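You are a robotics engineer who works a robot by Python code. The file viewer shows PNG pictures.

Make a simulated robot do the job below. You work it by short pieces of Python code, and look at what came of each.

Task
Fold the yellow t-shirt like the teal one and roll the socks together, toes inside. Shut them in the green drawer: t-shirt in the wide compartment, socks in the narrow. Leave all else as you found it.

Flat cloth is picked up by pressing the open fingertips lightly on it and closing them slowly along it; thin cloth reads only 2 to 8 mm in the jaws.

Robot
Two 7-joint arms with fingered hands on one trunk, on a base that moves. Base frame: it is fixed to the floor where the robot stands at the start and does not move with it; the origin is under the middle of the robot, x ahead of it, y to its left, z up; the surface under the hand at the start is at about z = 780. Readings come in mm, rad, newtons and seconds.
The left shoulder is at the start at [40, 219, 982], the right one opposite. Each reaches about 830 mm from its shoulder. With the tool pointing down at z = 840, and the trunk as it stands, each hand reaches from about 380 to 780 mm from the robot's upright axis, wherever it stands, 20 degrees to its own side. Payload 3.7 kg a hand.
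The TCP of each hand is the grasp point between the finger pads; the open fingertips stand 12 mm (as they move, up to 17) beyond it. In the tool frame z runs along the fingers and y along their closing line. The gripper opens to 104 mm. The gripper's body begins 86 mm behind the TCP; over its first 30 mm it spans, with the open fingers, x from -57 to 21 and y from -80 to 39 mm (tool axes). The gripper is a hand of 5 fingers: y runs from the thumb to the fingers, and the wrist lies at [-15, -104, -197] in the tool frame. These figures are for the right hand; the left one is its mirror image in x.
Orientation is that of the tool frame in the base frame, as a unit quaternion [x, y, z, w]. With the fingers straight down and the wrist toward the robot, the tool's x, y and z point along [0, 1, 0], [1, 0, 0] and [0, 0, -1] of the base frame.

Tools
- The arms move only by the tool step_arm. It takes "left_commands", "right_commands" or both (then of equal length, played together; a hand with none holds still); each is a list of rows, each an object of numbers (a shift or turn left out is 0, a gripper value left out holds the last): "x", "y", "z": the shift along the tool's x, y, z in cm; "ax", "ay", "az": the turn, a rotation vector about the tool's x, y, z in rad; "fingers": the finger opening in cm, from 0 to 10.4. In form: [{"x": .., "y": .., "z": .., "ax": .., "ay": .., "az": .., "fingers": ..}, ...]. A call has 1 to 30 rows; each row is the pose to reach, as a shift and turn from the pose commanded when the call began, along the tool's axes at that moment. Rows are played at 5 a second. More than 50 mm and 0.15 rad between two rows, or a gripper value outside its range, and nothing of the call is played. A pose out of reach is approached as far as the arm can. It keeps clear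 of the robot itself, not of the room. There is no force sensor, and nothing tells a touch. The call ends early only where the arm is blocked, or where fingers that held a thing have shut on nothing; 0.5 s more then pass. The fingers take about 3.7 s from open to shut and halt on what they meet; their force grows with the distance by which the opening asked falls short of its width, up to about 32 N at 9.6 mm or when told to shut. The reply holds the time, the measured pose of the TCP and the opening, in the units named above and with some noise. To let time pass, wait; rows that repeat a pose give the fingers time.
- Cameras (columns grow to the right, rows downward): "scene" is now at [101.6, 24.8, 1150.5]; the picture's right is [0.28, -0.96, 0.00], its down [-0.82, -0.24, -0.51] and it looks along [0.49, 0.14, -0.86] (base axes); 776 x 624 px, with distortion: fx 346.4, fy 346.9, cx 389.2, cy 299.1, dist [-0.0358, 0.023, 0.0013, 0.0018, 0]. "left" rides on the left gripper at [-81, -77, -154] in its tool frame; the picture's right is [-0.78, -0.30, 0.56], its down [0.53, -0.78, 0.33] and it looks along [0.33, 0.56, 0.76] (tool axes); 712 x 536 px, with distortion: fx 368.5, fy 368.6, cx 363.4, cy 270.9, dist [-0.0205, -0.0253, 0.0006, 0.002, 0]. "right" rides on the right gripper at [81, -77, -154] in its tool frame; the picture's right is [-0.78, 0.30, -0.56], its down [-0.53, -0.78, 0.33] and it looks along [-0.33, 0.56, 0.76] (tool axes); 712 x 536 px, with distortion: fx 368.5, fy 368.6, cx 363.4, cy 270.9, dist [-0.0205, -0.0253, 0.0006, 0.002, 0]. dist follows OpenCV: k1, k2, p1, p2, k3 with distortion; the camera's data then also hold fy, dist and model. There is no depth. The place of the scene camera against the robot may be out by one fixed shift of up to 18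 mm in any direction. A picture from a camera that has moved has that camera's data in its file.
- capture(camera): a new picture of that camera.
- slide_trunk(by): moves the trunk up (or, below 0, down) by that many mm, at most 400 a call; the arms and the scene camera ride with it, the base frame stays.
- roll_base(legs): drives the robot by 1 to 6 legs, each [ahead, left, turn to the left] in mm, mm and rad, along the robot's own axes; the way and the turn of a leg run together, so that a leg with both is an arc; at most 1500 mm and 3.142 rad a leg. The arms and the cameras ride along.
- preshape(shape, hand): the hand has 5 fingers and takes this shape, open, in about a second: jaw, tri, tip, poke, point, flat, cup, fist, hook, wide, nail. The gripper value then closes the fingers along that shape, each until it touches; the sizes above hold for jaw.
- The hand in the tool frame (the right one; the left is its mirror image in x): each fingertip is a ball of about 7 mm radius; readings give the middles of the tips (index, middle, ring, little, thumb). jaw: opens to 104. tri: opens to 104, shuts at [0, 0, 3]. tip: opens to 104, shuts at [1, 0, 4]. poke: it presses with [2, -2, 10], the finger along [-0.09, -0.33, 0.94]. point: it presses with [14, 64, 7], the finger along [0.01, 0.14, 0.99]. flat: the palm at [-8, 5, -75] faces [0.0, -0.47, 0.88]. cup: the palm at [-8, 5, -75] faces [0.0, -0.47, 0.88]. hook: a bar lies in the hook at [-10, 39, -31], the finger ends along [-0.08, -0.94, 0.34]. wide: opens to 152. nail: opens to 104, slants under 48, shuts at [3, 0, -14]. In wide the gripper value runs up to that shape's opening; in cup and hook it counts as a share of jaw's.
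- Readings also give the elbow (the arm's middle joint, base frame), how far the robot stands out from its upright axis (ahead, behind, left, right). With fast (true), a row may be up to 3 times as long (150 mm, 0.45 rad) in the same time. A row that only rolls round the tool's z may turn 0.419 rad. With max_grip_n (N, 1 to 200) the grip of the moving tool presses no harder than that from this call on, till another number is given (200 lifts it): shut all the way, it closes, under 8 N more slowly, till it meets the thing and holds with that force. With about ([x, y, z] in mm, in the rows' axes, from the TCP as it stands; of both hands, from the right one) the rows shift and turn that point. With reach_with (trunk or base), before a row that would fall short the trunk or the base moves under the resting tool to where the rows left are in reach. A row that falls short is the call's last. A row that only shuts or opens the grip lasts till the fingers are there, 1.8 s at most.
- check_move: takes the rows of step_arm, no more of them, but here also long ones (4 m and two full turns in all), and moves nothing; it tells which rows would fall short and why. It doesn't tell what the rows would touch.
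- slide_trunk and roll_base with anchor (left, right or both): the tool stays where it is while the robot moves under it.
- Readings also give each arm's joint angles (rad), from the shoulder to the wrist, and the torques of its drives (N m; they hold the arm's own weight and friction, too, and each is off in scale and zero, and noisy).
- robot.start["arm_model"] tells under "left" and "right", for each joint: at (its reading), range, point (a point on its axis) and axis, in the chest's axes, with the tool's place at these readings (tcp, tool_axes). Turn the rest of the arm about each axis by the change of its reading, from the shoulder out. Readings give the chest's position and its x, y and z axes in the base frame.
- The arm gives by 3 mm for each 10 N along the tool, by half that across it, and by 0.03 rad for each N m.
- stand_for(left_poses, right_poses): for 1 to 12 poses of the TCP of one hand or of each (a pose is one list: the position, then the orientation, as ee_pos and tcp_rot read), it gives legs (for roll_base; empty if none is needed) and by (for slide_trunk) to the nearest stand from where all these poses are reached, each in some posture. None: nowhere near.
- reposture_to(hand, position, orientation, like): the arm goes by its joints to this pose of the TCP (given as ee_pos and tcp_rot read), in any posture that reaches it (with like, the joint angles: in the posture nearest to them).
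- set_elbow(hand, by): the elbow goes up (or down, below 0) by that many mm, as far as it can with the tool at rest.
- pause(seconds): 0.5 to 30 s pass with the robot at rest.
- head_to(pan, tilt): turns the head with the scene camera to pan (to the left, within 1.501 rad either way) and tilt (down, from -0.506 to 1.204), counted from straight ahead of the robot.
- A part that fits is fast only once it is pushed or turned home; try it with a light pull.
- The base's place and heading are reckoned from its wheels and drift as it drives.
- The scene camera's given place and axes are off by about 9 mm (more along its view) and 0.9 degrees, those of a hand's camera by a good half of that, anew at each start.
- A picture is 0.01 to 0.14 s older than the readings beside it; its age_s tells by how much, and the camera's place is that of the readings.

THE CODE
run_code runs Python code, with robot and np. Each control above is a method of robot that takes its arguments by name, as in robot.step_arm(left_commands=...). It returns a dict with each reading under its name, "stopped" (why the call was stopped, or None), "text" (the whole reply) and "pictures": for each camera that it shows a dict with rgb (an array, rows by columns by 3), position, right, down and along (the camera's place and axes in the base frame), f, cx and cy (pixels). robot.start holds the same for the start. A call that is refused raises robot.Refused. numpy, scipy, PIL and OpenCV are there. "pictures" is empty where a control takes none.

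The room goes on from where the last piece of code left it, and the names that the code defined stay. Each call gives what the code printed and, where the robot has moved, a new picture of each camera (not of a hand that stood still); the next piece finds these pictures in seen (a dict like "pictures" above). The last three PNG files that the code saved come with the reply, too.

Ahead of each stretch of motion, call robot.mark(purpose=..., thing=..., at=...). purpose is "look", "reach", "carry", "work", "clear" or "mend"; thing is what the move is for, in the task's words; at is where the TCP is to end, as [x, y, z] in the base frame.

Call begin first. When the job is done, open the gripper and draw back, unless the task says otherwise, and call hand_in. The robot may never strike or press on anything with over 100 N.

Request:
begin()

```text
The code runs in /workdir/runs/start0.
time: 0.0
left_ee_pos: [410.7, 370.1, 885.2]
left_tcp_rot: [0.708, 0.706, -0.004, -0.002]
left_width: 103.6
left_shape: jaw
left_fingertips: [[-6.1, 58.3, 3.3], [11.6, 59.2, 4.5], [28.2, 60.5, -0.8], [43.5, 57.8, -19.3], [-0.2, -58.6, 1.8]]
left_joint angles: [0.621, 1.333, -0.11, 2.135, 1.304, -1.59, 0.571]
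left_joint torques: [7.76, 10.96, 8.36, -0.11, -0.34, 0.68, 0.16]
left_elbow: [100.9, 526.9, 930.8]
right_ee_pos: [596.0, -132.5, 857.4]
right_tcp_rot: [0.705, 0.71, -0.003, 0.001]
right_width: 103.6
right_shape: jaw
right_fingertips: [[5.6, 57.9, 3.7], [-10.8, 58.9, 4.1], [-28.4, 58.9, -0.3], [-42.9, 56.7, -18.5], [0.3, -59.2, 2.1]]
right_joint angles: [1.391, 0.51, -1.056, 1.557, -2.265, 1.585, -2.297]
right_joint torques: [15.22, -0.3, 6.31, 1.82, -0.49, -0.47, -0.02]
right_elbow: [321.9, -358.9, 940.0]
trunk travel left (down, up): [-219.0, 253.0]
robot x, y, heading: [-1.8, 2.0, -0.001]
stands out: [670.0, 430.0, 600.0, 440.0]
chest position: [1.2, 1.2, 981.5]
chest axes: [[1.0, 0.0, -0.0012], [0.0, 1.0, -0.0012], [0.0012, 0.0012, 1.0]]
head pan, tilt: [0.286, 1.031]
at 0 s; pictures: scene, right, left
```

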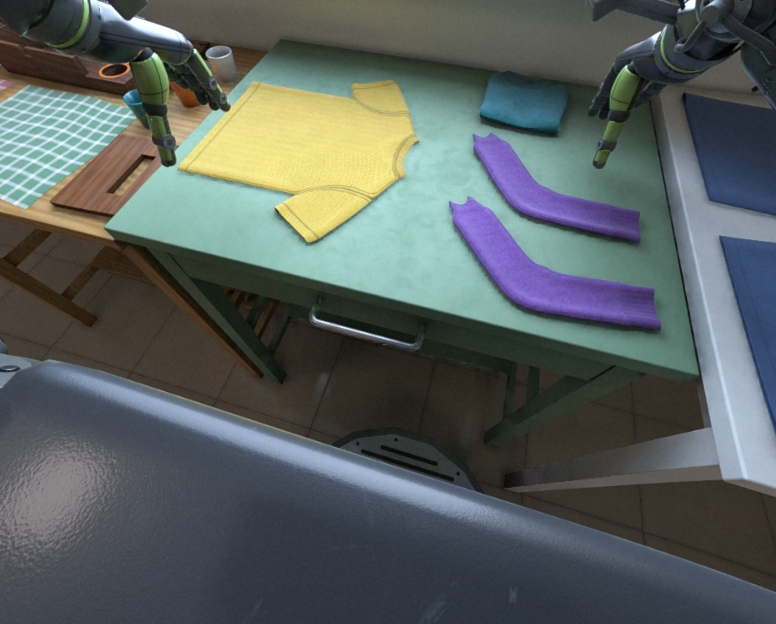

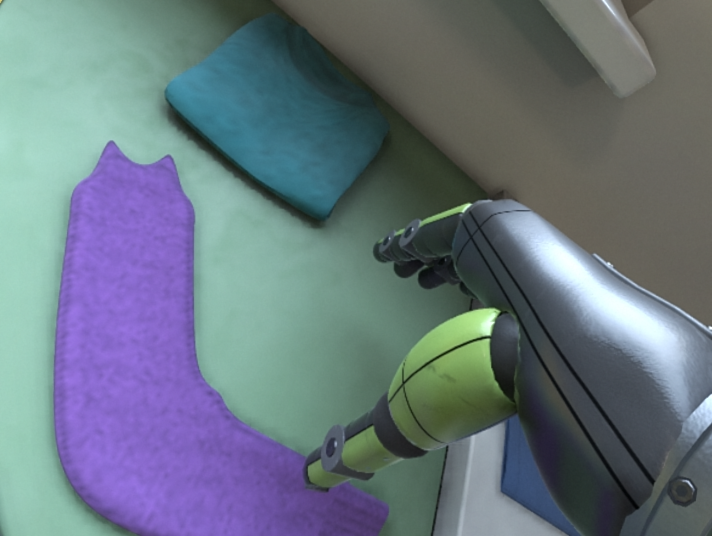

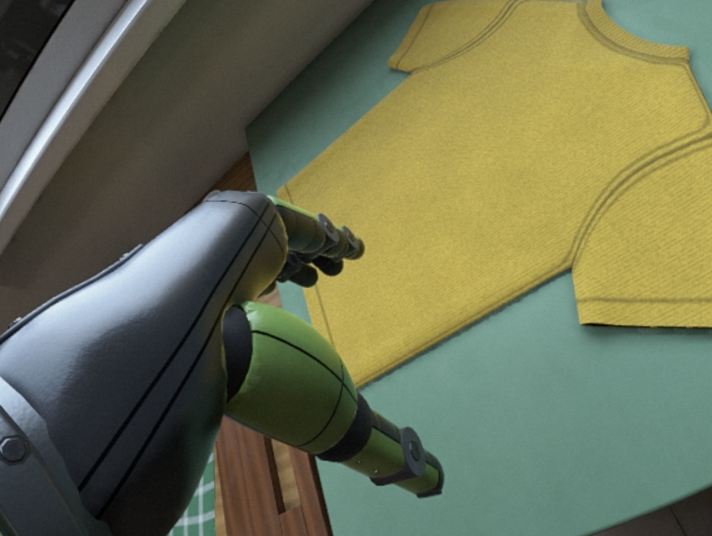

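```python
import numpy as np, cv2, json
from PIL import Image
from scipy.spatial.transform import Rotation as R
S=robot.start
print(S.keys())
for k,p in S['pictures'].items():
    print(k,{a:(b if a!='rgb' else b.shape) for a,b in p.items()})
print(S['arm_model'])
print([m for m in dir(robot) if not m.startswith('_')])
```

```text
dict_keys(['stopped', 'text', 'time', 'left_ee_pos', 'left_tcp_rot', 'left_width', 'left_shape', 'left_fingertips', 'left_joint angles', 'left_joint torques', 'left_elbow', 'right_ee_pos', 'right_tcp_rot', 'right_width', 'right_shape', 'right_fingertips', 'right_joint angles', 'right_joint torques', 'right_elbow', 'trunk travel left (down, up)', 'robot x, y, heading', 'stands out', 'chest position', 'chest axes', 'head pan, tilt', 'pictures', 'arm_model'])
scene {'position': array([ 101.6,   24.8, 1150.5]), 'right': array([ 2.816e-01, -9.595e-01,  8.000e-04]), 'down': array([-0.8238, -0.2421, -0.5125]), 'along': array([ 0.492 ,  0.1437, -0.8587]), 'f': 346.4, 'cx': 389.2, 'cy': 299.1, 'fy': 346.9, 'dist': array([-0.0358,  0.023 ,  0.0013,  0.0018,  0.    ]), 'model': 'radial', 'age_s': 0.02, 'rgb': (624, 776, 3)}
right {'position': array([ 519.3,  -50.2, 1012.3]), 'right': array([ 0.3022, -0.7713,  0.5603]), 'down': array([-0.7743, -0.5414, -0.3278]), 'along': array([ 0.5561, -0.3347, -0.7607]), 'f': 368.5, 'cx': 363.4, 'cy': 270.9, 'fy': 368.6, 'dist': array([-0.0205, -0.0253,  0.0006,  0.002 ,  0.    ]), 'model': 'radial', 'age_s': 0.025, 'rgb': (536, 712, 3)}
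left {'position': array([ 335.3,  289.8, 1041. ]), 'right': array([-0.3023, -0.7759, -0.5538]), 'down': array([-0.7772,  0.5369, -0.3281]), 'along': array([ 0.5519,  0.3313, -0.7652]), 'f': 368.5, 'cx': 363.4, 'cy': 270.9, 'fy': 368.6, 'dist': array([-0.0205, -0.0253,  0.0006,  0.002 ,  0.    ]), 'model': 'radial', 'age_s': 0.044, 'rgb': (536, 712, 3)}
{'left': {'at': [0.62116, 1.33291, -0.11013, 2.13489, 1.30376, -1.59017, 0.5702], 'range': [[-1.15192, 2.96706], [-0.40143, 2.56563], [-2.56563, 2.56563], [0.03491, 2.51327], [-2.86234, 2.86234], [-2.00713, 2.00713], [-3.00197, 3.00197]], 'point': [[38.8, 149.5, 0.8], [38.8, 218.0, 0.9], [51.9, 310.5, -17.2], [99.8, 525.8, -49.6], [173.4, 491.2, 1.0], [305.1, 383.2, 104.1], [338.0, 383.2, 60.0]], 'axis': [[0.0, -1.0, -0.0012], [0.8125, -0.0007, 0.583], [-0.1374, -0.9721, 0.1903], [0.4738, -0.2333, -0.8492], [-0.6617, 0.542, -0.518], [-0.4355, -0.8403, -0.323], [-0.5974, 0.0014, 0.8019]], 'slides': [False, False, False, False, False, False, False], 'tcp': [408.4, 368.0, -93.7], 'tool_axes': [[0.0031, 1.0, 0.0006], [1.0, -0.0031, -0.0055], [-0.0055, 0.0006, -1.0]]}, 'right': {'at': [1.39015, 0.50999, -1.05575, 1.55753, -2.26614, 1.58528, -2.29685], 'range': [[-1.15192, 2.96706], [-0.40143, 2.56563], [-2.56563, 2.56563], [0.03491, 2.51327], [-2.86234, 2.86234], [-2.00713, 2.00713], [-3.00197, 3.00197]], 'point': [[38.8, -151.8, 0.5], [38.8, -220.3, 0.4], [120.5, -266.7, -14.5], [321.3, -359.9, -41.0], [386.8, -299.3, -6.0], [489.8, -149.5, 75.1], [522.8, -149.4, 31.2]], 'axis': [[0.0, -1.0, -0.0012], [-0.1784, 0.0011, -0.984], [0.8588, -0.488, -0.1563], [-0.0813, -0.4309, 0.8987], [0.5172, 0.7526, 0.4076], [-0.602, 0.6584, -0.4517], [0.6008, 0.0009, -0.7994]], 'slides': [False, False, False, False, False, False, False], 'tcp':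 [593.9, -134.6, -122.3], 'tool_axes': [[-0.0064, 1.0, -0.0036], [1.0, 0.0063, -0.0013], [-0.0013, -0.0036, -1.0]]}}
['Refused', 'start']
at 0 s; pictures: none, as the robot has not moved
```

```python
def camK(p): return np.array([[p['f'],0,p['cx']],[0,p.get('fy',p['f']),p['cy']],[0,0,1.]])
def camR(p): return np.array([p['right'],p['down'],p['along']],float)
def proj(p,P):
    P=np.asarray(P,float).reshape(-1,3)
    c=(P-np.asarray(p['position']))@camR(p).T
    z=np.maximum(c[:,2],1e-3)
    x=c[:,0]/z;y=c[:,1]/z
    k1,k2,p1,p2,k3=p['dist']
    r2=x*x+y*y
    rad=1+k1*r2+k2*r2*r2+k3*r2**3
    xd=x*rad+2*p1*x*y+p2*(r2+2*x*x); yd=y*rad+p1*(r2+2*y*y)+2*p2*x*y
    uv=np.stack([xd*p['f']+p['cx'],yd*p.get('fy',p['f'])+p['cy']],1)
    uv[(c[:,2]<5)|(r2>2.6)]=-1000
    return uv
def ray(p,uv):
    n=cv2.undistortPoints(np.array(uv,float).reshape(-1,1,2),camK(p),np.array(p['dist'],float)).reshape(-1,2)
    d=np.c_[n,np.ones(len(n))]@camR(p)
    return d/np.linalg.norm(d,axis=1,keepdims=True)
def onz(p,uv,z=780):
    d=ray(p,uv);o=np.asarray(p['position'],float)
    t=(z-o[2])/d[:,2]
    return o+d*t[:,None]
def tri(obs):
    A=np.zeros((3,3));b=np.zeros(3);ds=[]
    for p,uv in obs:
        d=ray(p,uv)[0];o=np.asarray(p['position'],float)
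        M=np.eye(3)-np.outer(d,d);A+=M;b+=M@o;ds.append((M,o))
    X=np.linalg.solve(A,b)
    return X.round(1),[round(float(np.linalg.norm(M@(X-o))),1) for M,o in ds]
def ortho(p,z=780,xr=(230,830),yr=(-300,480),s=1.6,grid=50,name=None):
    H=int((xr[1]-xr[0])*s);W=int((yr[1]-yr[0])*s)
    X=xr[1]-np.arange(H)/s;Y=yr[1]-np.arange(W)/s
    YY,XX=np.meshgrid(Y,X)
    uv=proj(p,np.stack([XX.ravel(),YY.ravel(),np.full(XX.size,z)],1)).astype(np.float32)
    im=cv2.remap(p['rgb'],uv[:,0].reshape(H,W),uv[:,1].reshape(H,W),cv2.INTER_CUBIC)
    if grid:
        ov=im.copy()
        for x in range(int(np.ceil(xr[0]/grid))*grid,int(xr[1])+1,grid):
            r=int(round((xr[1]-x)*s));cv2.line(ov,(0,r),(W,r),(255,255,255),1)
        for y in range(int(np.ceil(yr[0]/grid))*grid,int(yr[1])+1,grid):
            c=int(round((yr[1]-y)*s));cv2.line(ov,(c,0),(c,H),(255,255,255),1)
        im=cv2.addWeighted(ov,.3,im,.7,0)
        for x in range(int(np.ceil(xr[0]/grid))*grid,int(xr[1])+1,grid):
            r=int(round((xr[1]-x)*s));cv2.putText(im,str(x),(2,r-2),0,.45,(255,60,60),1,cv2.LINE_AA)
        for y in range(int(np.ceil(yr[0]/grid))*grid,int(yr[1])+1,grid):
            c=int(round((yr[1]-y)*s));cv2.putText(im,str(y),(c+2,12),0,.45,(255,60,60),1,cv2.LINE_AA)
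    if name: Image.fromarray(im).save(name)
    return im
def crop(p,box,s=3,name='crop.png',gamma=1.0):
    x0,y0,x1,y1=box
    im=p['rgb'][y0:y1,x0:x1]
    if gamma!=1: im=(255*(im/255.)**gamma).astype(np.uint8)
    im=cv2.resize(im,None,fx=s,fy=s,interpolation=cv2.INTER_CUBIC)
    st=20 if (x1-x0)<260 else 50
    for x in range(int(np.ceil(x0/st))*st,x1,st):
        c=int((x-x0+.5)*s);cv2.line(im,(c,0),(c,8),(255,255,0),1);cv2.putText(im,str(x),(c-10,20),0,.4,(255,255,0),1,cv2.LINE_AA)
    for y in range(int(np.ceil(y0/st))*st,y1,st):
        r=int((y-y0+.5)*s);cv2.line(im,(0,r),(8,r),(255,255,0),1);cv2.putText(im,str(y),(10,r+4),0,.4,(255,255,0),1,cv2.LINE_AA)
    Image.fromarray(im).save(name)
P0=S['pictures']
ortho(P0['scene'],name='o_scene.png');ortho(P0['left'],name='o_left.png');ortho(P0['right'],name='o_right.png')
```

```text
at 0 s; pictures: o_scene.png, o_left.png, o_right.png
```

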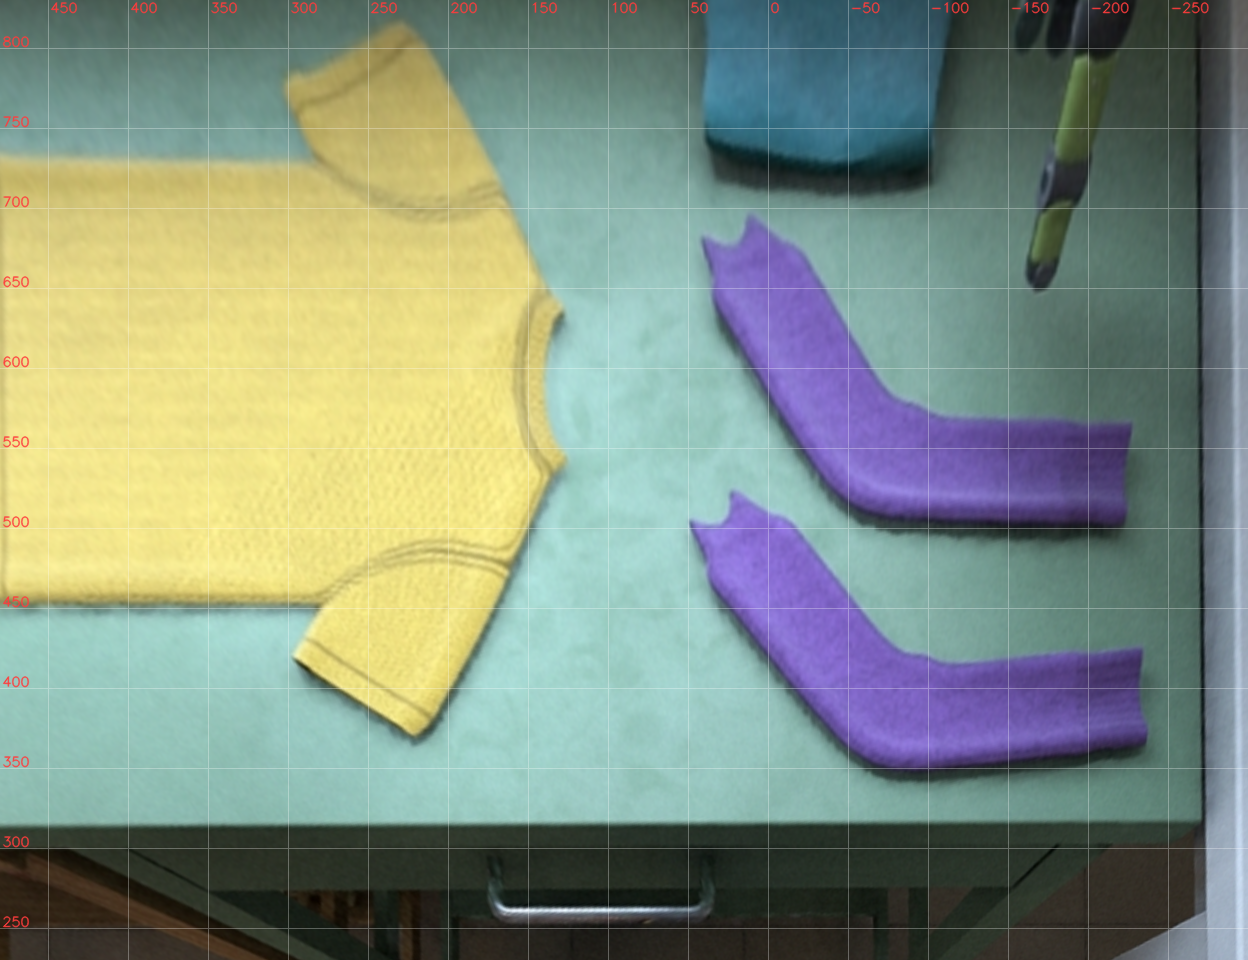

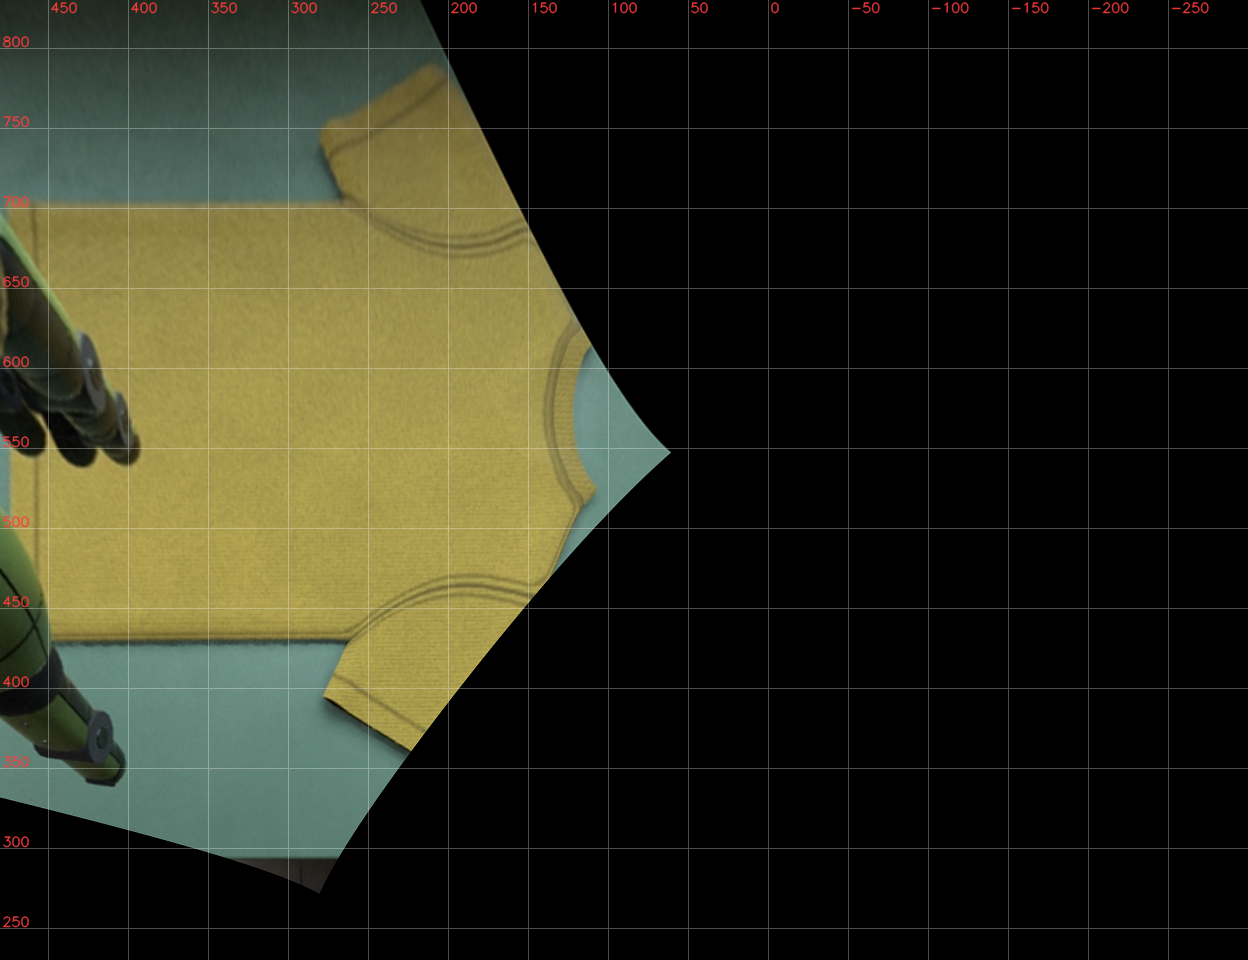

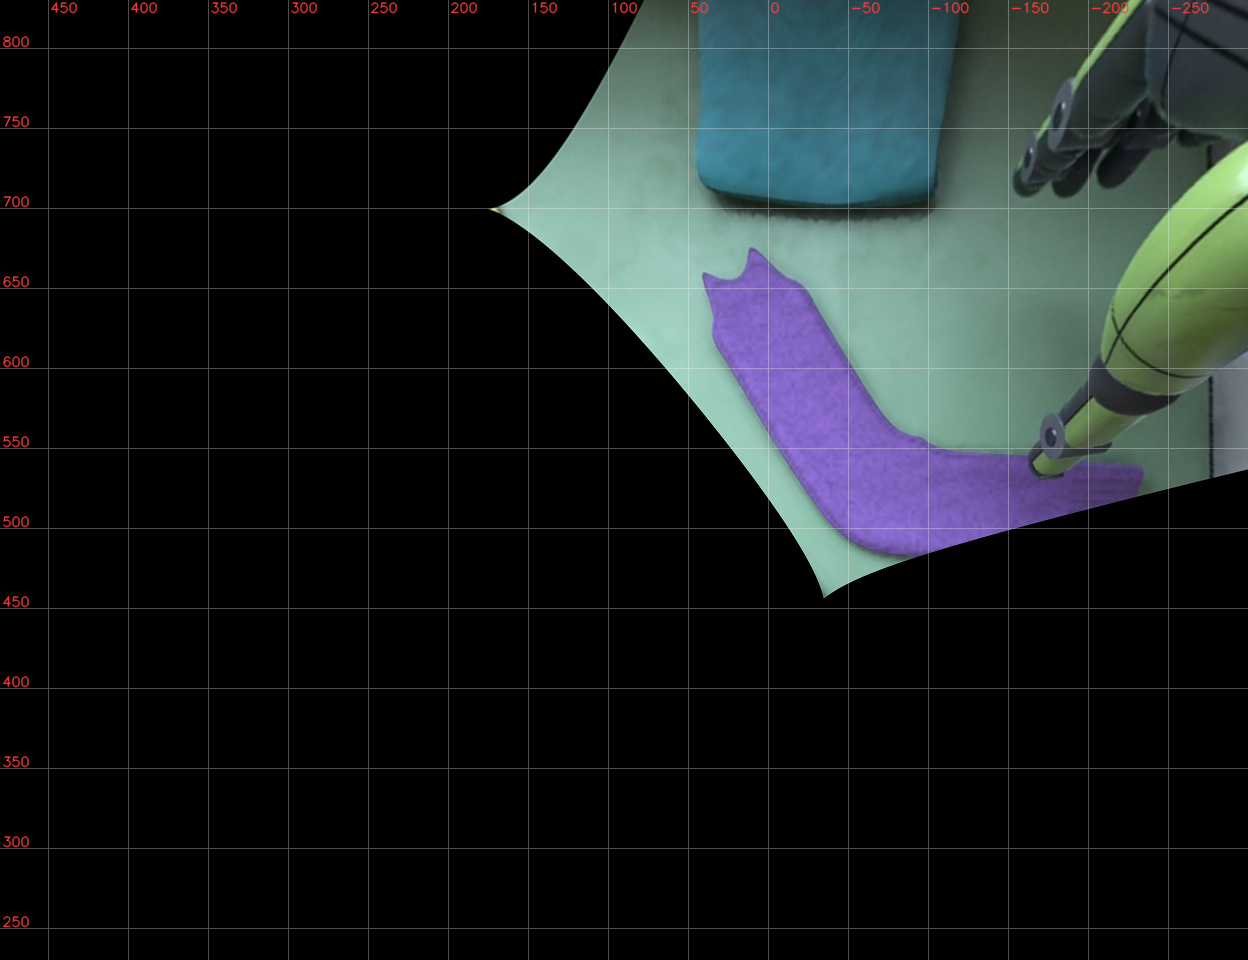

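```python
crop(P0['right'],(140,0,420,240),4,'c1.png',0.6)
crop(P0['scene'],(440,40,680,260),5,'c2.png',0.7)
crop(P0['scene'],(90,20,440,270),4,'c3.png',0.9)
```

```text
at 0 s; pictures: c1.png, c2.png, c3.png
```

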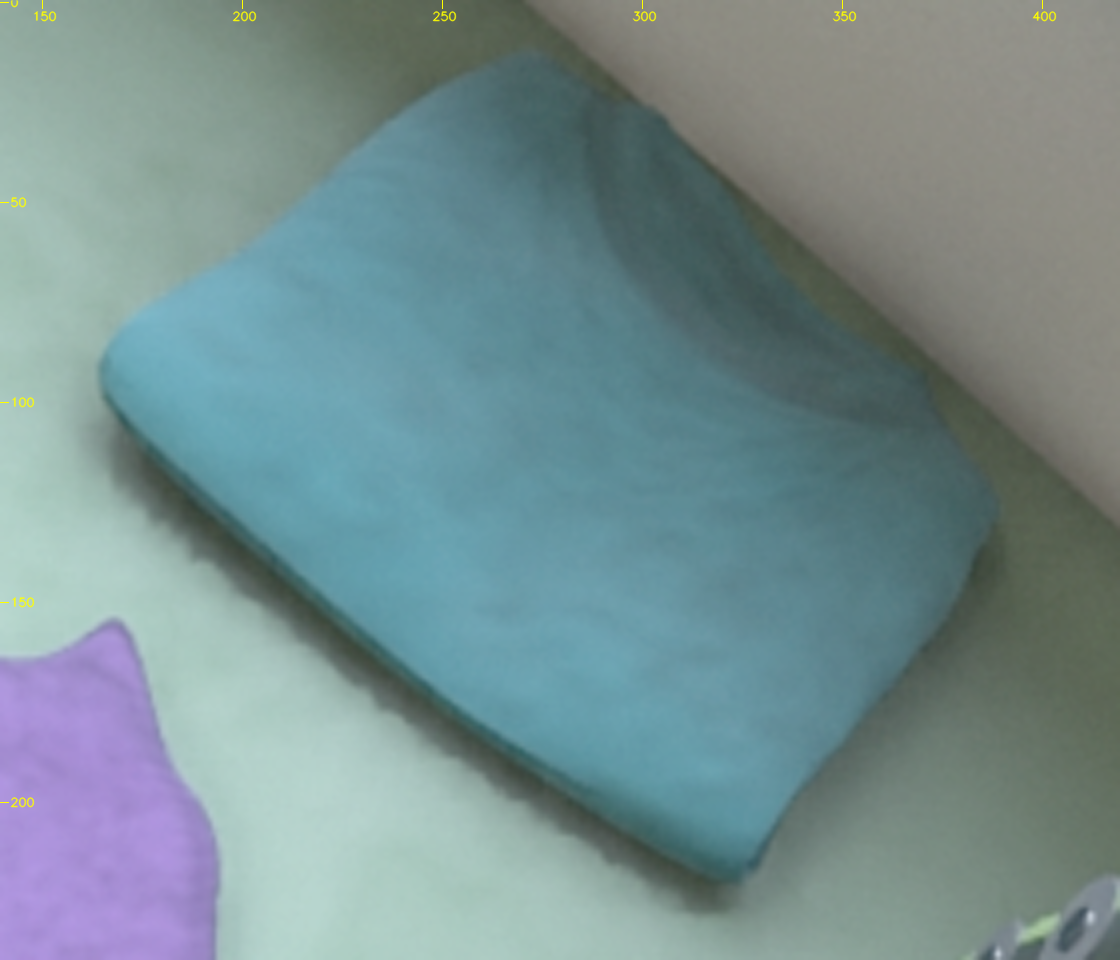

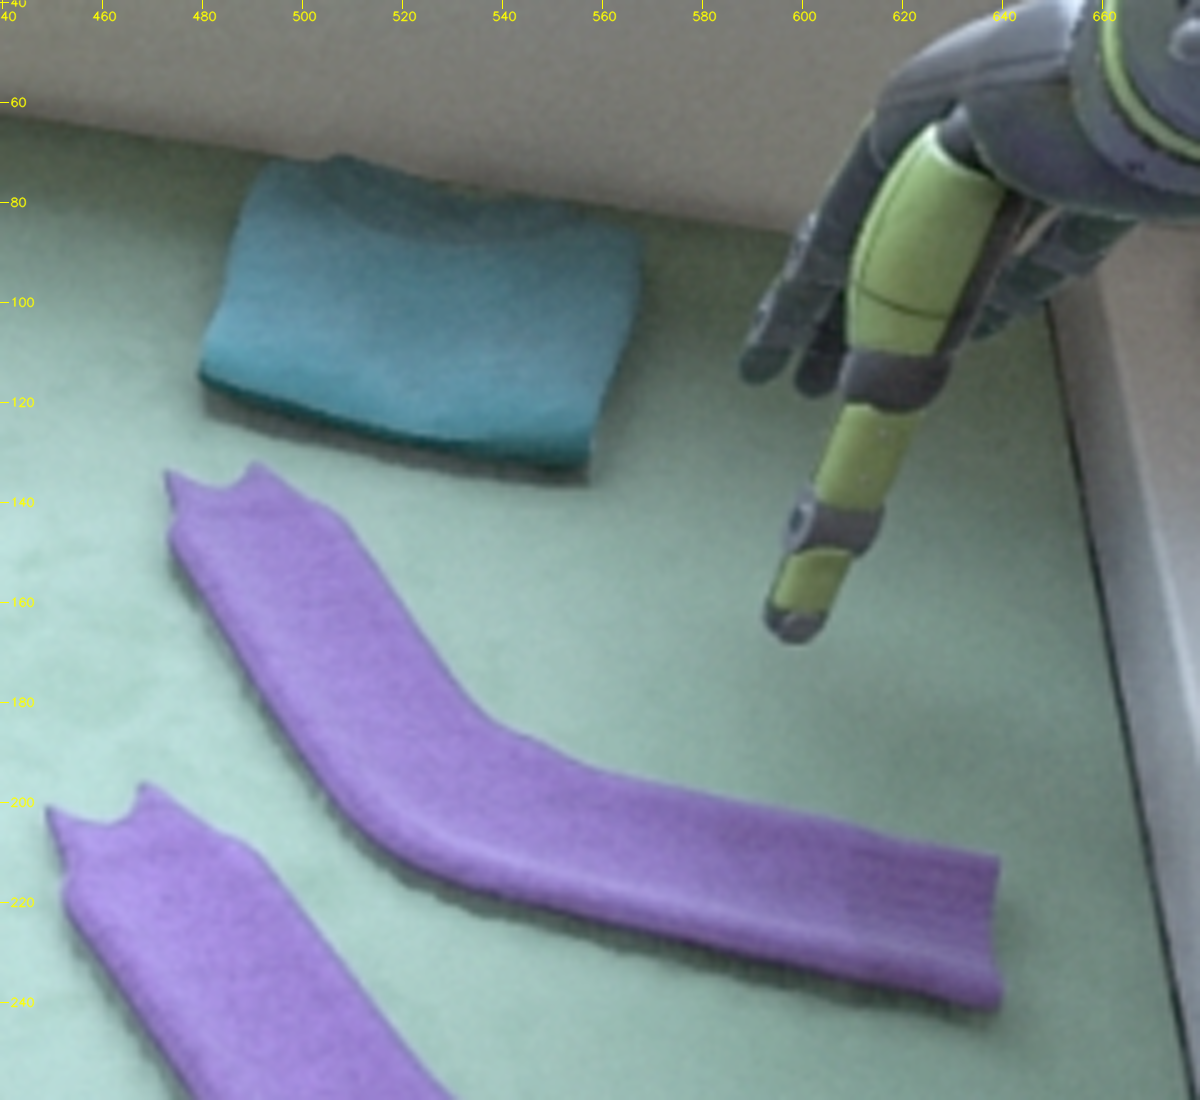

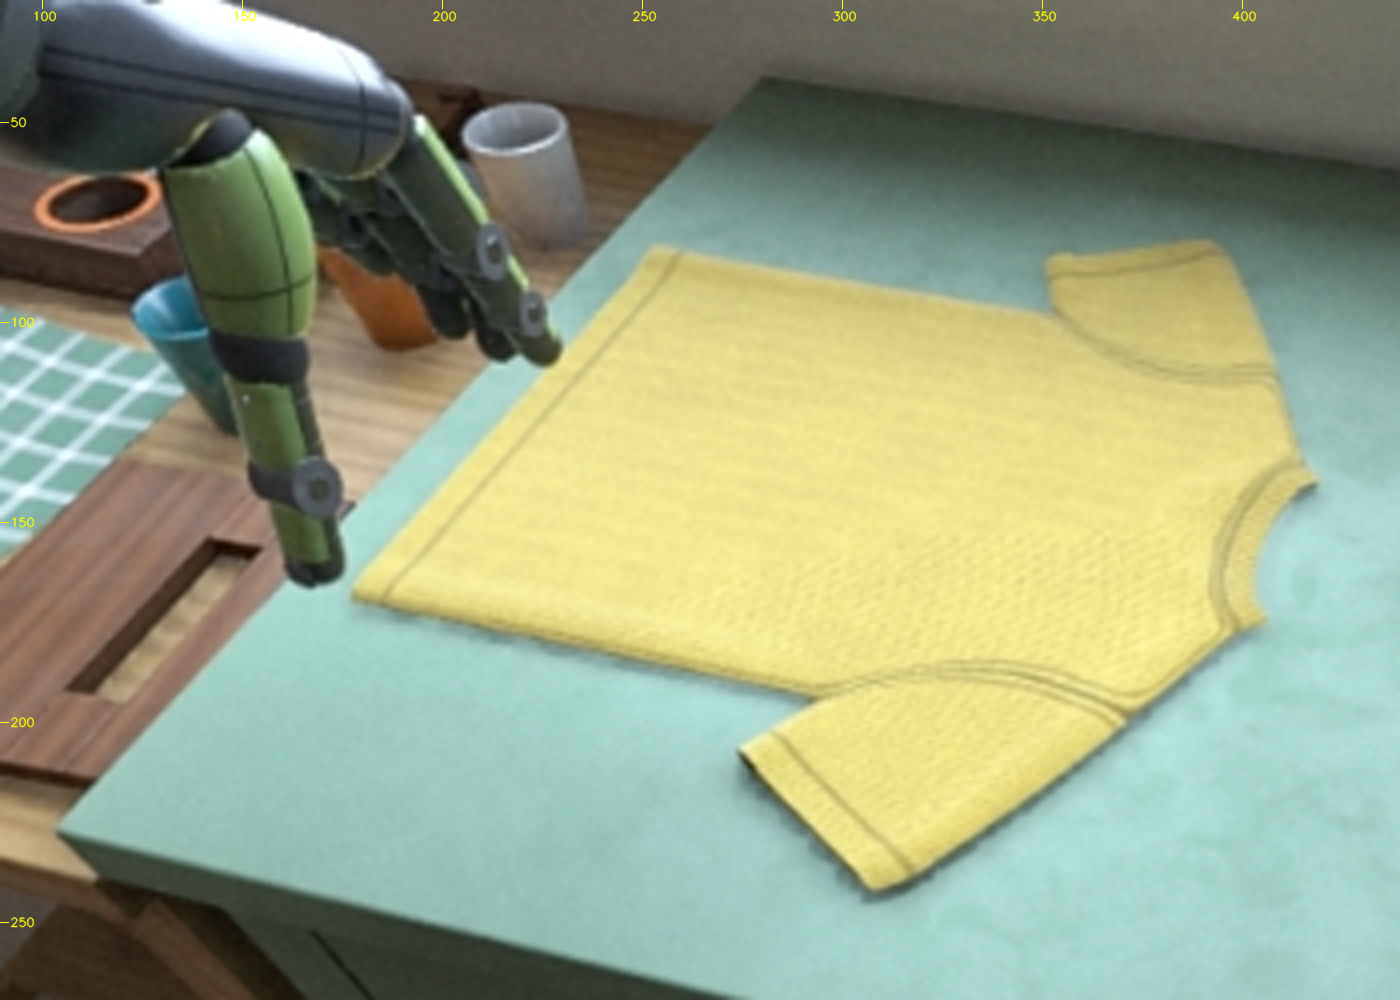

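```python
crop(P0['left'],(230,0,712,340),3,'c1.png',0.7)
crop(P0['left'],(240,180,480,520),4,'c2.png',0.6)
crop(P0['right'],(80,120,520,536),3,'c3.png',0.7)
def tipsW(S,h):
    return np.array(S[h+'_ee_pos'])+R.from_quat(S[h+'_tcp_rot']).apply(np.array(S[h+'_fingertips']))
for h in('left','right'):
    print(h,proj(P0['scene'],tipsW(S,h)).round(1).tolist(),proj(P0[h],tipsW(S,h)).round(1).tolist())
```

```text
left [[225.1, 116.3], [214.4, 114.8], [202.6, 108.6], [184.9, 94.0], [168.2, 169.1]] [[347.6, 251.2], [326.6, 266.7], [301.0, 276.6], [262.4, 283.7], [409.7, 462.3]]
right [[593.1, 118.9], [604.6, 120.6], [619.0, 119.6], [637.6, 109.6], [600.0, 168.9]] [[381.0, 252.9], [401.2, 266.5], [426.7, 279.3], [464.3, 285.4], [319.2, 463.6]]
at 0 s; pictures: c1.png, c2.png, c3.png
```

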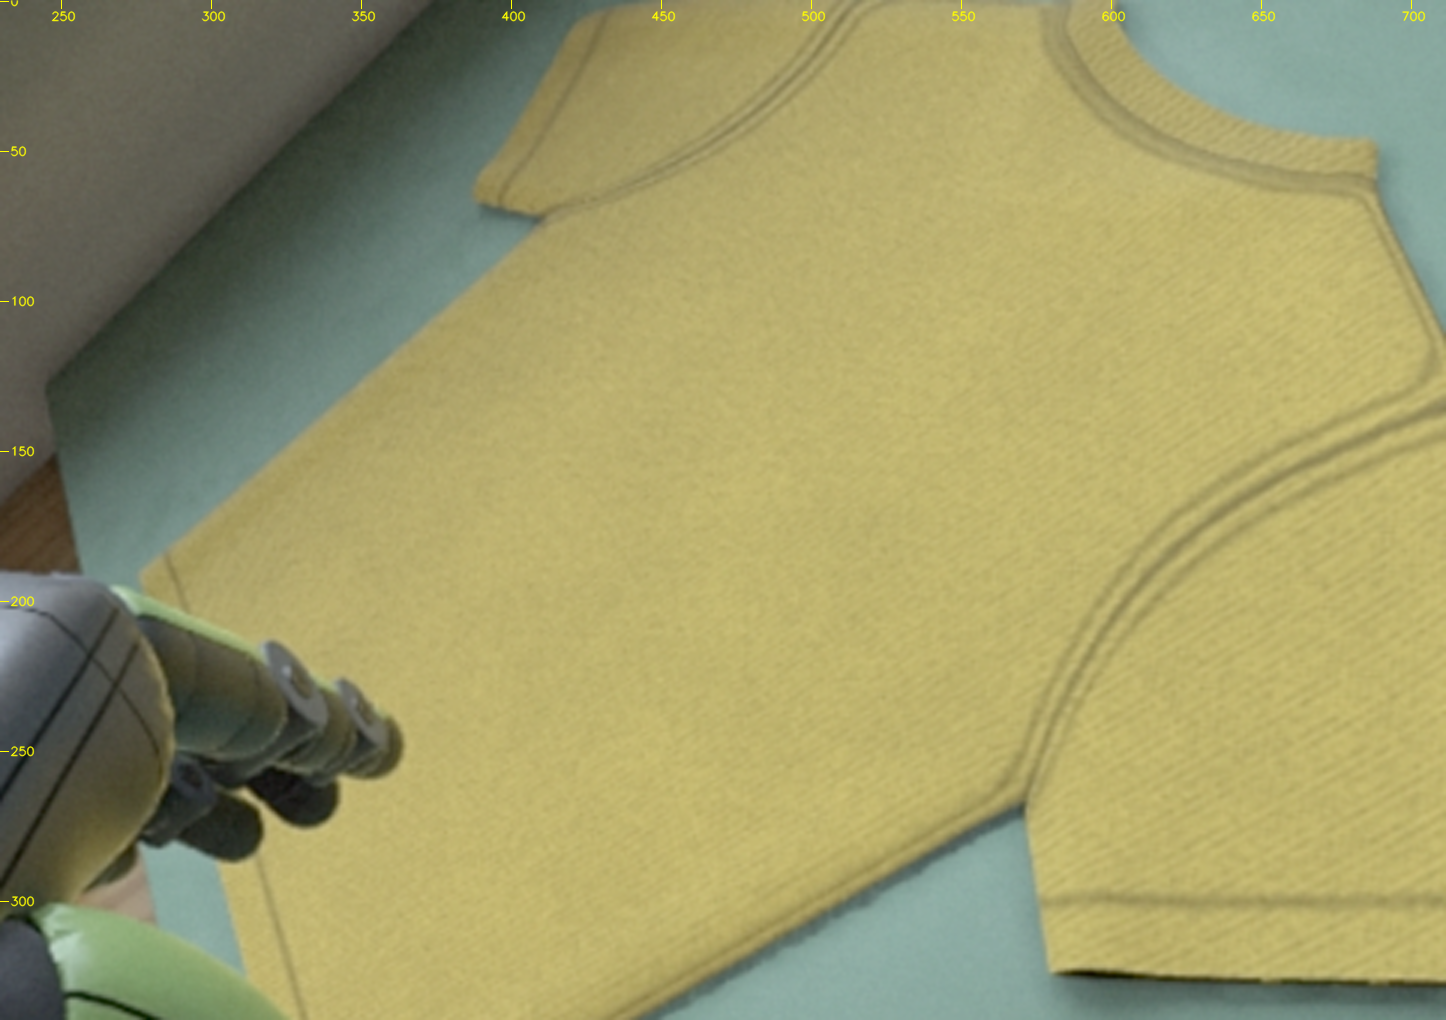

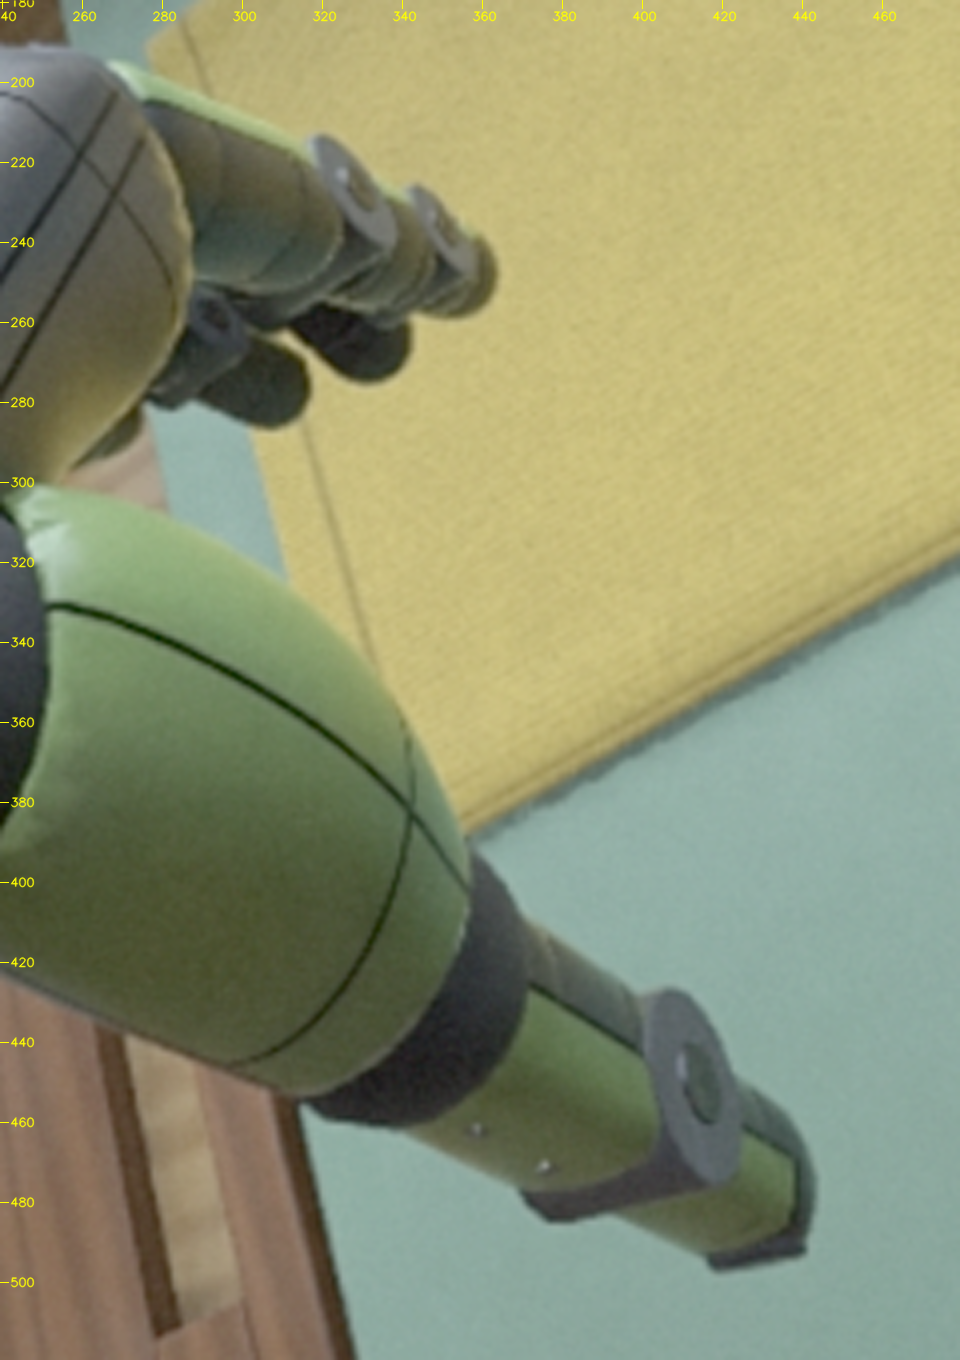

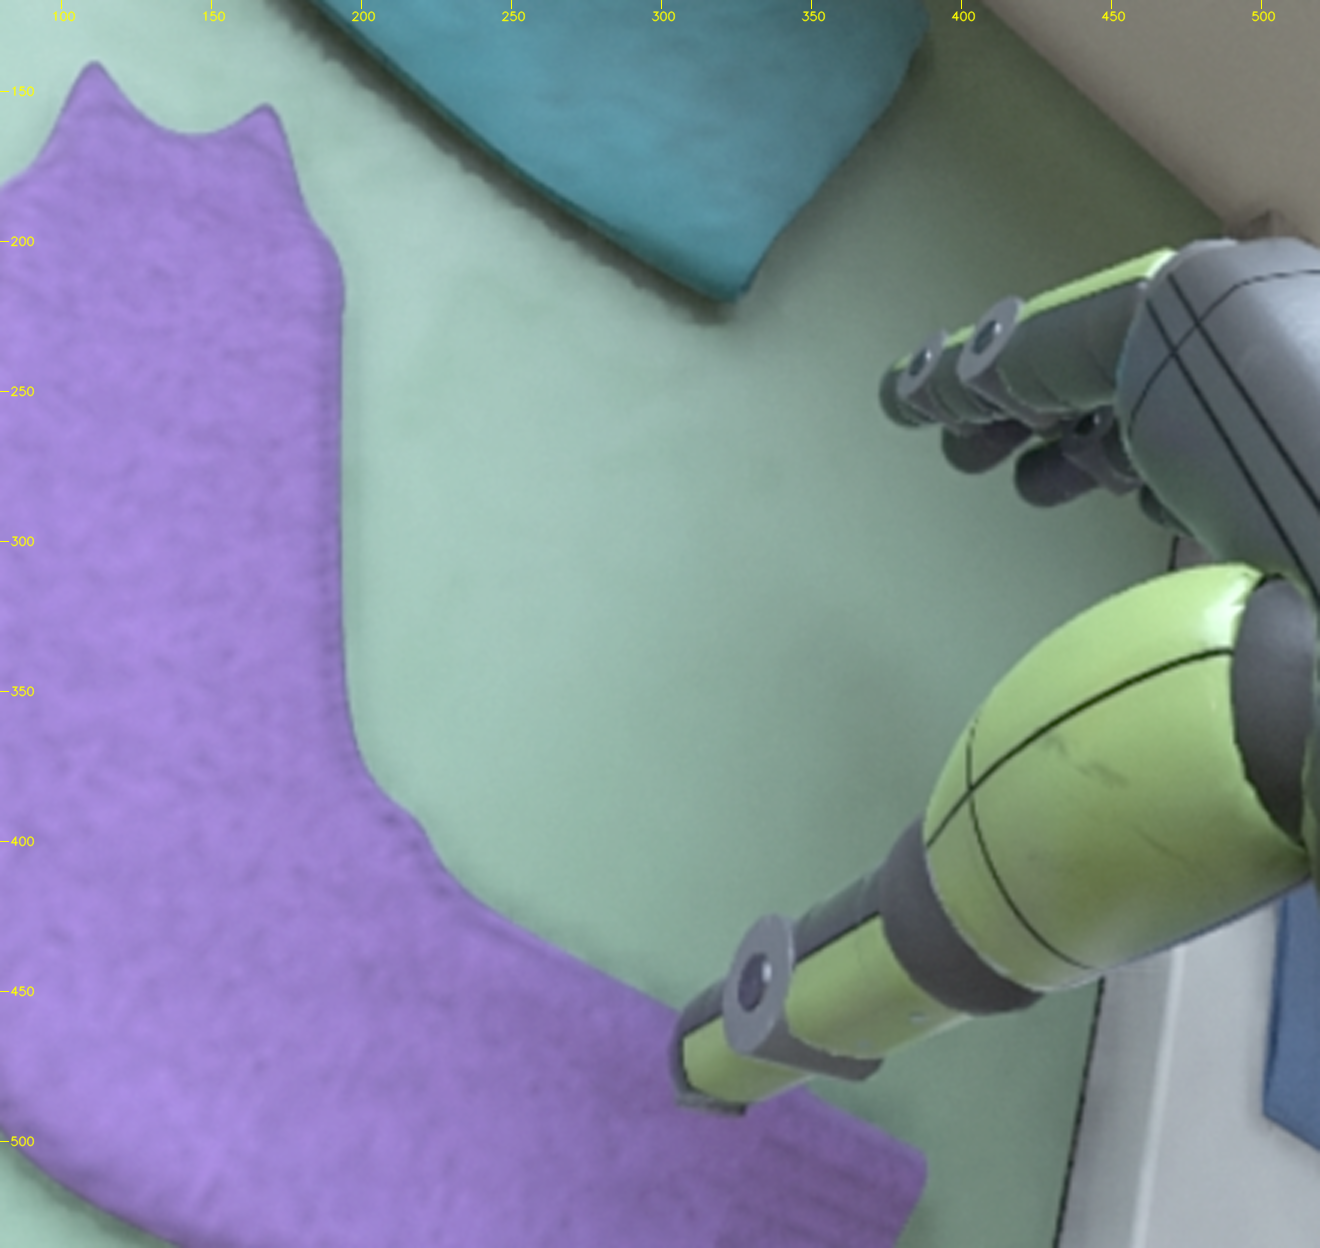

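```python
from scipy.optimize import least_squares
def corr(p,c):
    q=dict(p);Rm=camR(p)
    q['position']=np.asarray(p['position'],float)+c[:3]@Rm
    Rn=R.from_rotvec(c[3:6]).as_matrix()@Rm
    q['right'],q['down'],q['along']=Rn
    return q
TL=tipsW(S,'left');TR=tipsW(S,'right')
known=[('scene',TL[0],(225,106.5),1.5),('scene',TL[1],(214,105),1.5),('scene',TL[4],(168.3,159.5),2),
('scene',TR[0],(592.8,111.8),1.5),('scene',TR[1],(603.2,114.2),1.5),('scene',TR[4],(598.8,162.2),2),
('left',TL[0],(352.5,248.5),1.5),('left',TL[1],(331,264.5),1.5),('left',TL[2],(306.5,276),1.5),('left',TL[4],(424,474),5),
('right',TR[0],(382.5,251.5),1.5),('right',TR[1],(403.5,266.5),1.5),('right',TR[2],(427.5,278),1.5),('right',TR[4],(321,470),5)]
pairs=[('left',(253.5,81.2),(276,191),4),('left',(353,98.2),(411,72.5),4),('left',(351.5,84),(387.5,65),6),('left',(406.2,174.7),(688,47),4),('left',(294.7,193.5),(571.5,268),4),('left',(274.2,207.5),(579.5,323.5),8),('left',(280.5,39.2),(245,128),0),
('right',(472.6,133.6),(111,140),6),('right',(490.4,132),(168.5,154.5),6),('right',(639.2,211),(388,507),8)]
def res(v):
    C={'scene':corr(P0['scene'],v[0:6]),'left':corr(P0['left'],v[6:12]),'right':corr(P0['right'],v[12:18])}
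    zt=v[18];r=[]
    for c,X,uv,s in known: r+=list((proj(C[c],X)[0]-uv)/s)
    for c,a,b,h in pairs:
        X=onz(C['scene'],a,zt+h); r+=list((proj(C[c],X)[0]-b)/2.5)
    r+=list(v[0:3]/11)+list(v[3:6]/.011)
    for o in(6,12): r+=list(v[o:o+3]/3.5)+list(v[o+3:o+6]/.007)
    r.append((zt-780)/6)
    return np.array(r)
v0=np.zeros(19);v0[18]=780
sol=least_squares(res,v0);v=sol.x
np.set_printoptions(suppress=True,precision=3,linewidth=160)
print(v);print(res(v).round(1))
print(np.sqrt(np.diag(np.linalg.inv(sol.jac.T@sol.jac))))
CAL={'scene':v[0:6],'left':v[6:12],'right':v[12:18]}
def C(pics,k): return corr(pics[k],CAL[k])
ortho(C(P0,'scene'),z=v[18]+3,xr=(200,950),yr=(-320,560),s=1.5,name='o_scene.png');
ortho(C(P0,'right'),z=v[18]+20,xr=(600,900),yr=(-200,100),s=3,name='o_r.png');
```

```text
[ -4.758  10.133  -2.538   0.004  -0.01    0.     -1.975   1.017   5.048  -0.002   0.007   0.     -0.54    1.258   3.161  -0.003   0.002   0.005 780.665]
[ 0.1  0.4  0.2  0.3  0.2 -0.3 -1.   0.3 -0.4 -0.2 -0.3 -0.6  0.5  0.7  0.5  0.7 -0.6 -0.3 -1.1 -1.4  0.2  0.2 -0.1 -0.4  1.   0.7 -0.4 -0.8 -0.3 -0.1  0.8
 -0.3 -1.  -0.3 -0.   0.9 -1.5 -1.4  1.5  0.3 -0.2 -0.3 -0.6  0.3 -0.7  0.9 -0.4 -1.4 -0.4  0.9 -0.2  0.4 -0.9  0.  -0.6  0.3  1.4 -0.2  1.   0.1 -0.2  0.4
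  0.9 -0.5  0.2  0.7  0.1]
[3.928 2.311 1.939 0.005 0.005 0.003 1.262 1.197 1.919 0.005 0.005 0.004 1.439 1.428 1.743 0.006 0.006 0.005 1.584]
at 0 s; pictures: o_scene.png, o_r.png
```

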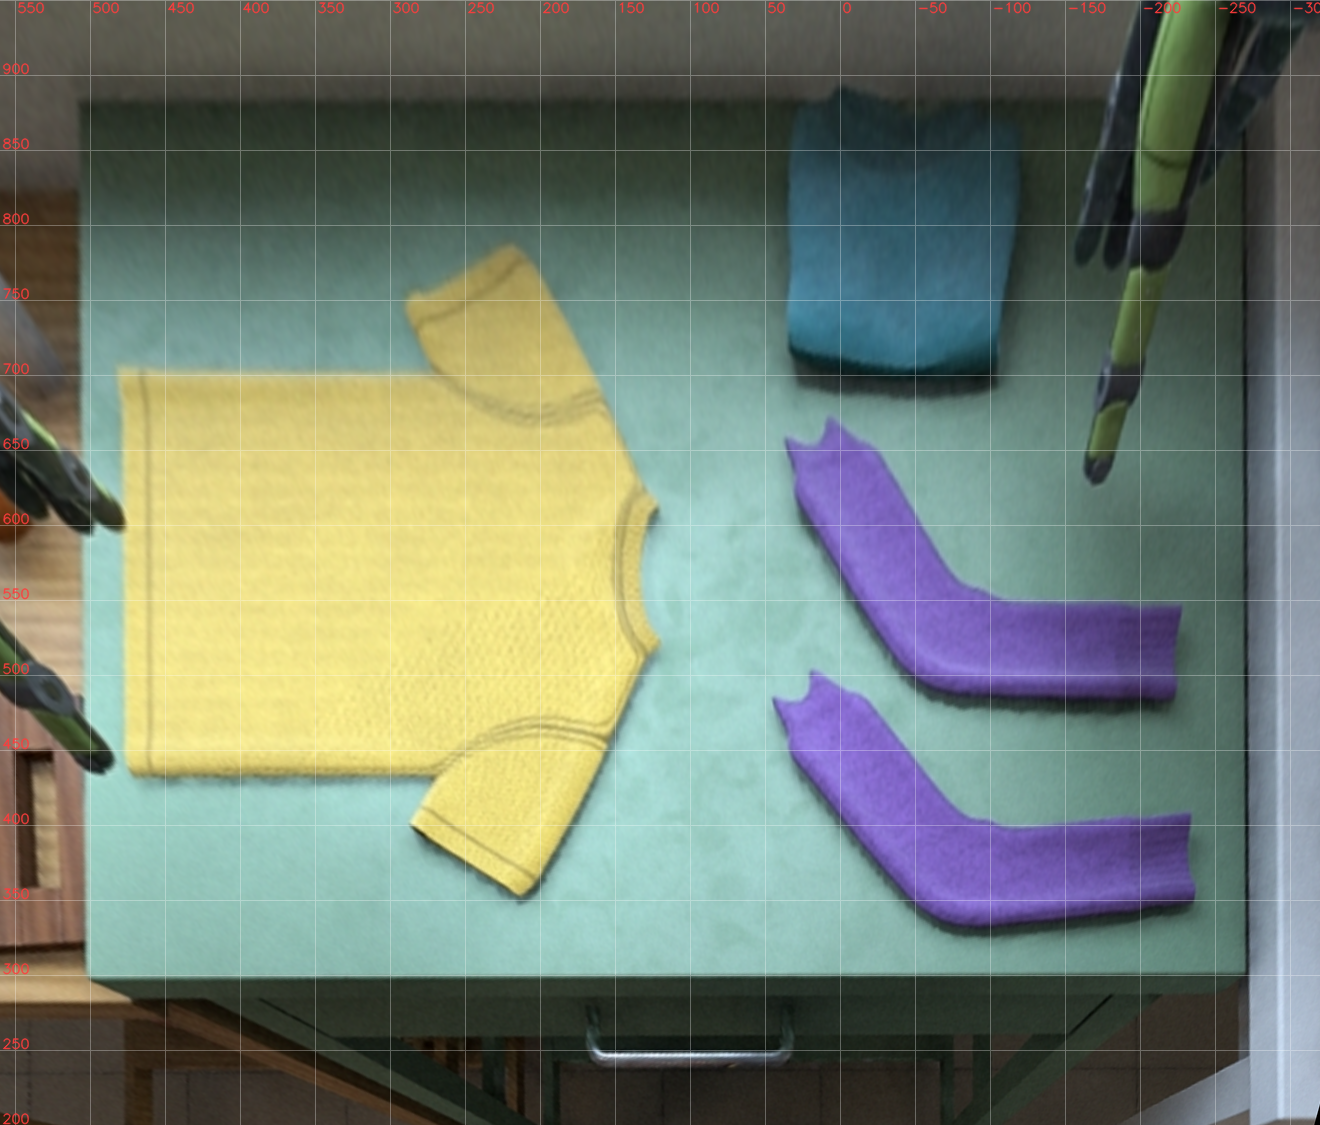

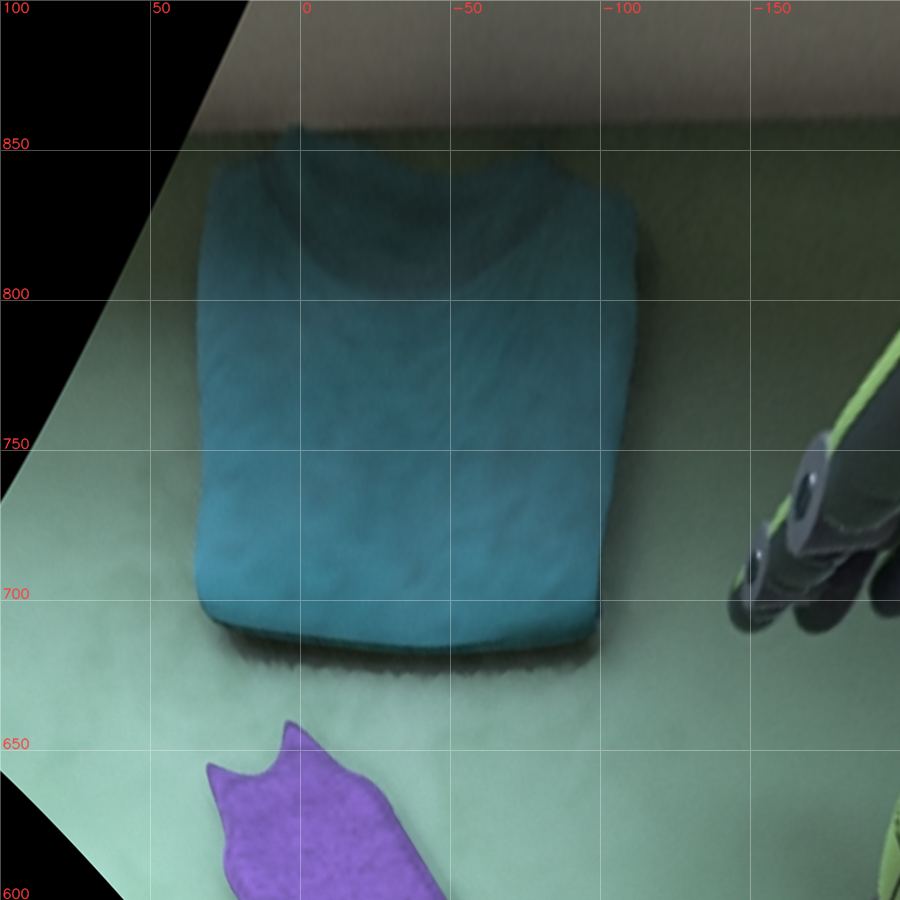

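```python
sc=C(P0,'scene')
for n,uv in dict(legL=(280,380),legR=(490,442),greyleg=(508,488),woodleg=(262,376),wood2=(92,322),backL=(270,352),backR=(535,395)).items(): print(n,onz(sc,uv,0).round(0))
for z in (50,100,200,300): print(z,onz(sc,[(335,445),(370,429),(410,432),(450,452),(480,490)],z).round(0).tolist())
for z in (700,715,730): print(z,onz(sc,[(312,318),(415,347),(320,298),(422,322)],z).round(0).tolist())
crop(P0['scene'],(120,220,620,520),3,'c1.png',0.5)
ortho(sc,z=0,xr=(0,900),yr=(-600,900),s=0.8,grid=100,name='floor.png');
```

```text
legL [[335. 472.   0.]]
legR [[ 338. -240.    0.]]
greyleg [[ 226. -308.    0.]]
woodleg [[331. 537.   0.]]
wood2 [[ 338. 1243.    0.]]
backL [[418. 549.   0.]]
backR [[ 526. -365.    0.]]
50 [[191.0, 212.0, 50.0], [263.0, 126.0, 50.0], [289.0, 8.0, 50.0], [267.0, -119.0, 50.0], [193.0, -218.0, 50.0]]
100 [[186.0, 204.0, 100.0], [255.0, 122.0, 100.0], [279.0, 9.0, 100.0], [259.0, -112.0, 100.0], [188.0, -207.0, 100.0]]
200 [[177.0, 187.0, 200.0], [239.0, 113.0, 200.0], [261.0, 11.0, 200.0], [243.0, -99.0, 200.0], [179.0, -185.0, 200.0]]
300 [[168.0, 170.0, 300.0], [224.0, 104.0, 300.0], [243.0, 12.0, 300.0], [227.0, -86.0, 300.0], [170.0, -163.0, 300.0]]
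700 [[284.0, 195.0, 700.0], [282.0, 40.0, 700.0], [318.0, 196.0, 700.0], [322.0, 40.0, 700.0]]
715 [[277.0, 189.0, 715.0], [276.0, 40.0, 715.0], [311.0, 191.0, 715.0], [315.0, 39.0, 715.0]]
730 [[271.0, 183.0, 730.0], [269.0, 39.0, 730.0], [303.0, 185.0, 730.0], [307.0, 39.0, 730.0]]
at 0 s; pictures: c1.png, floor.png
```

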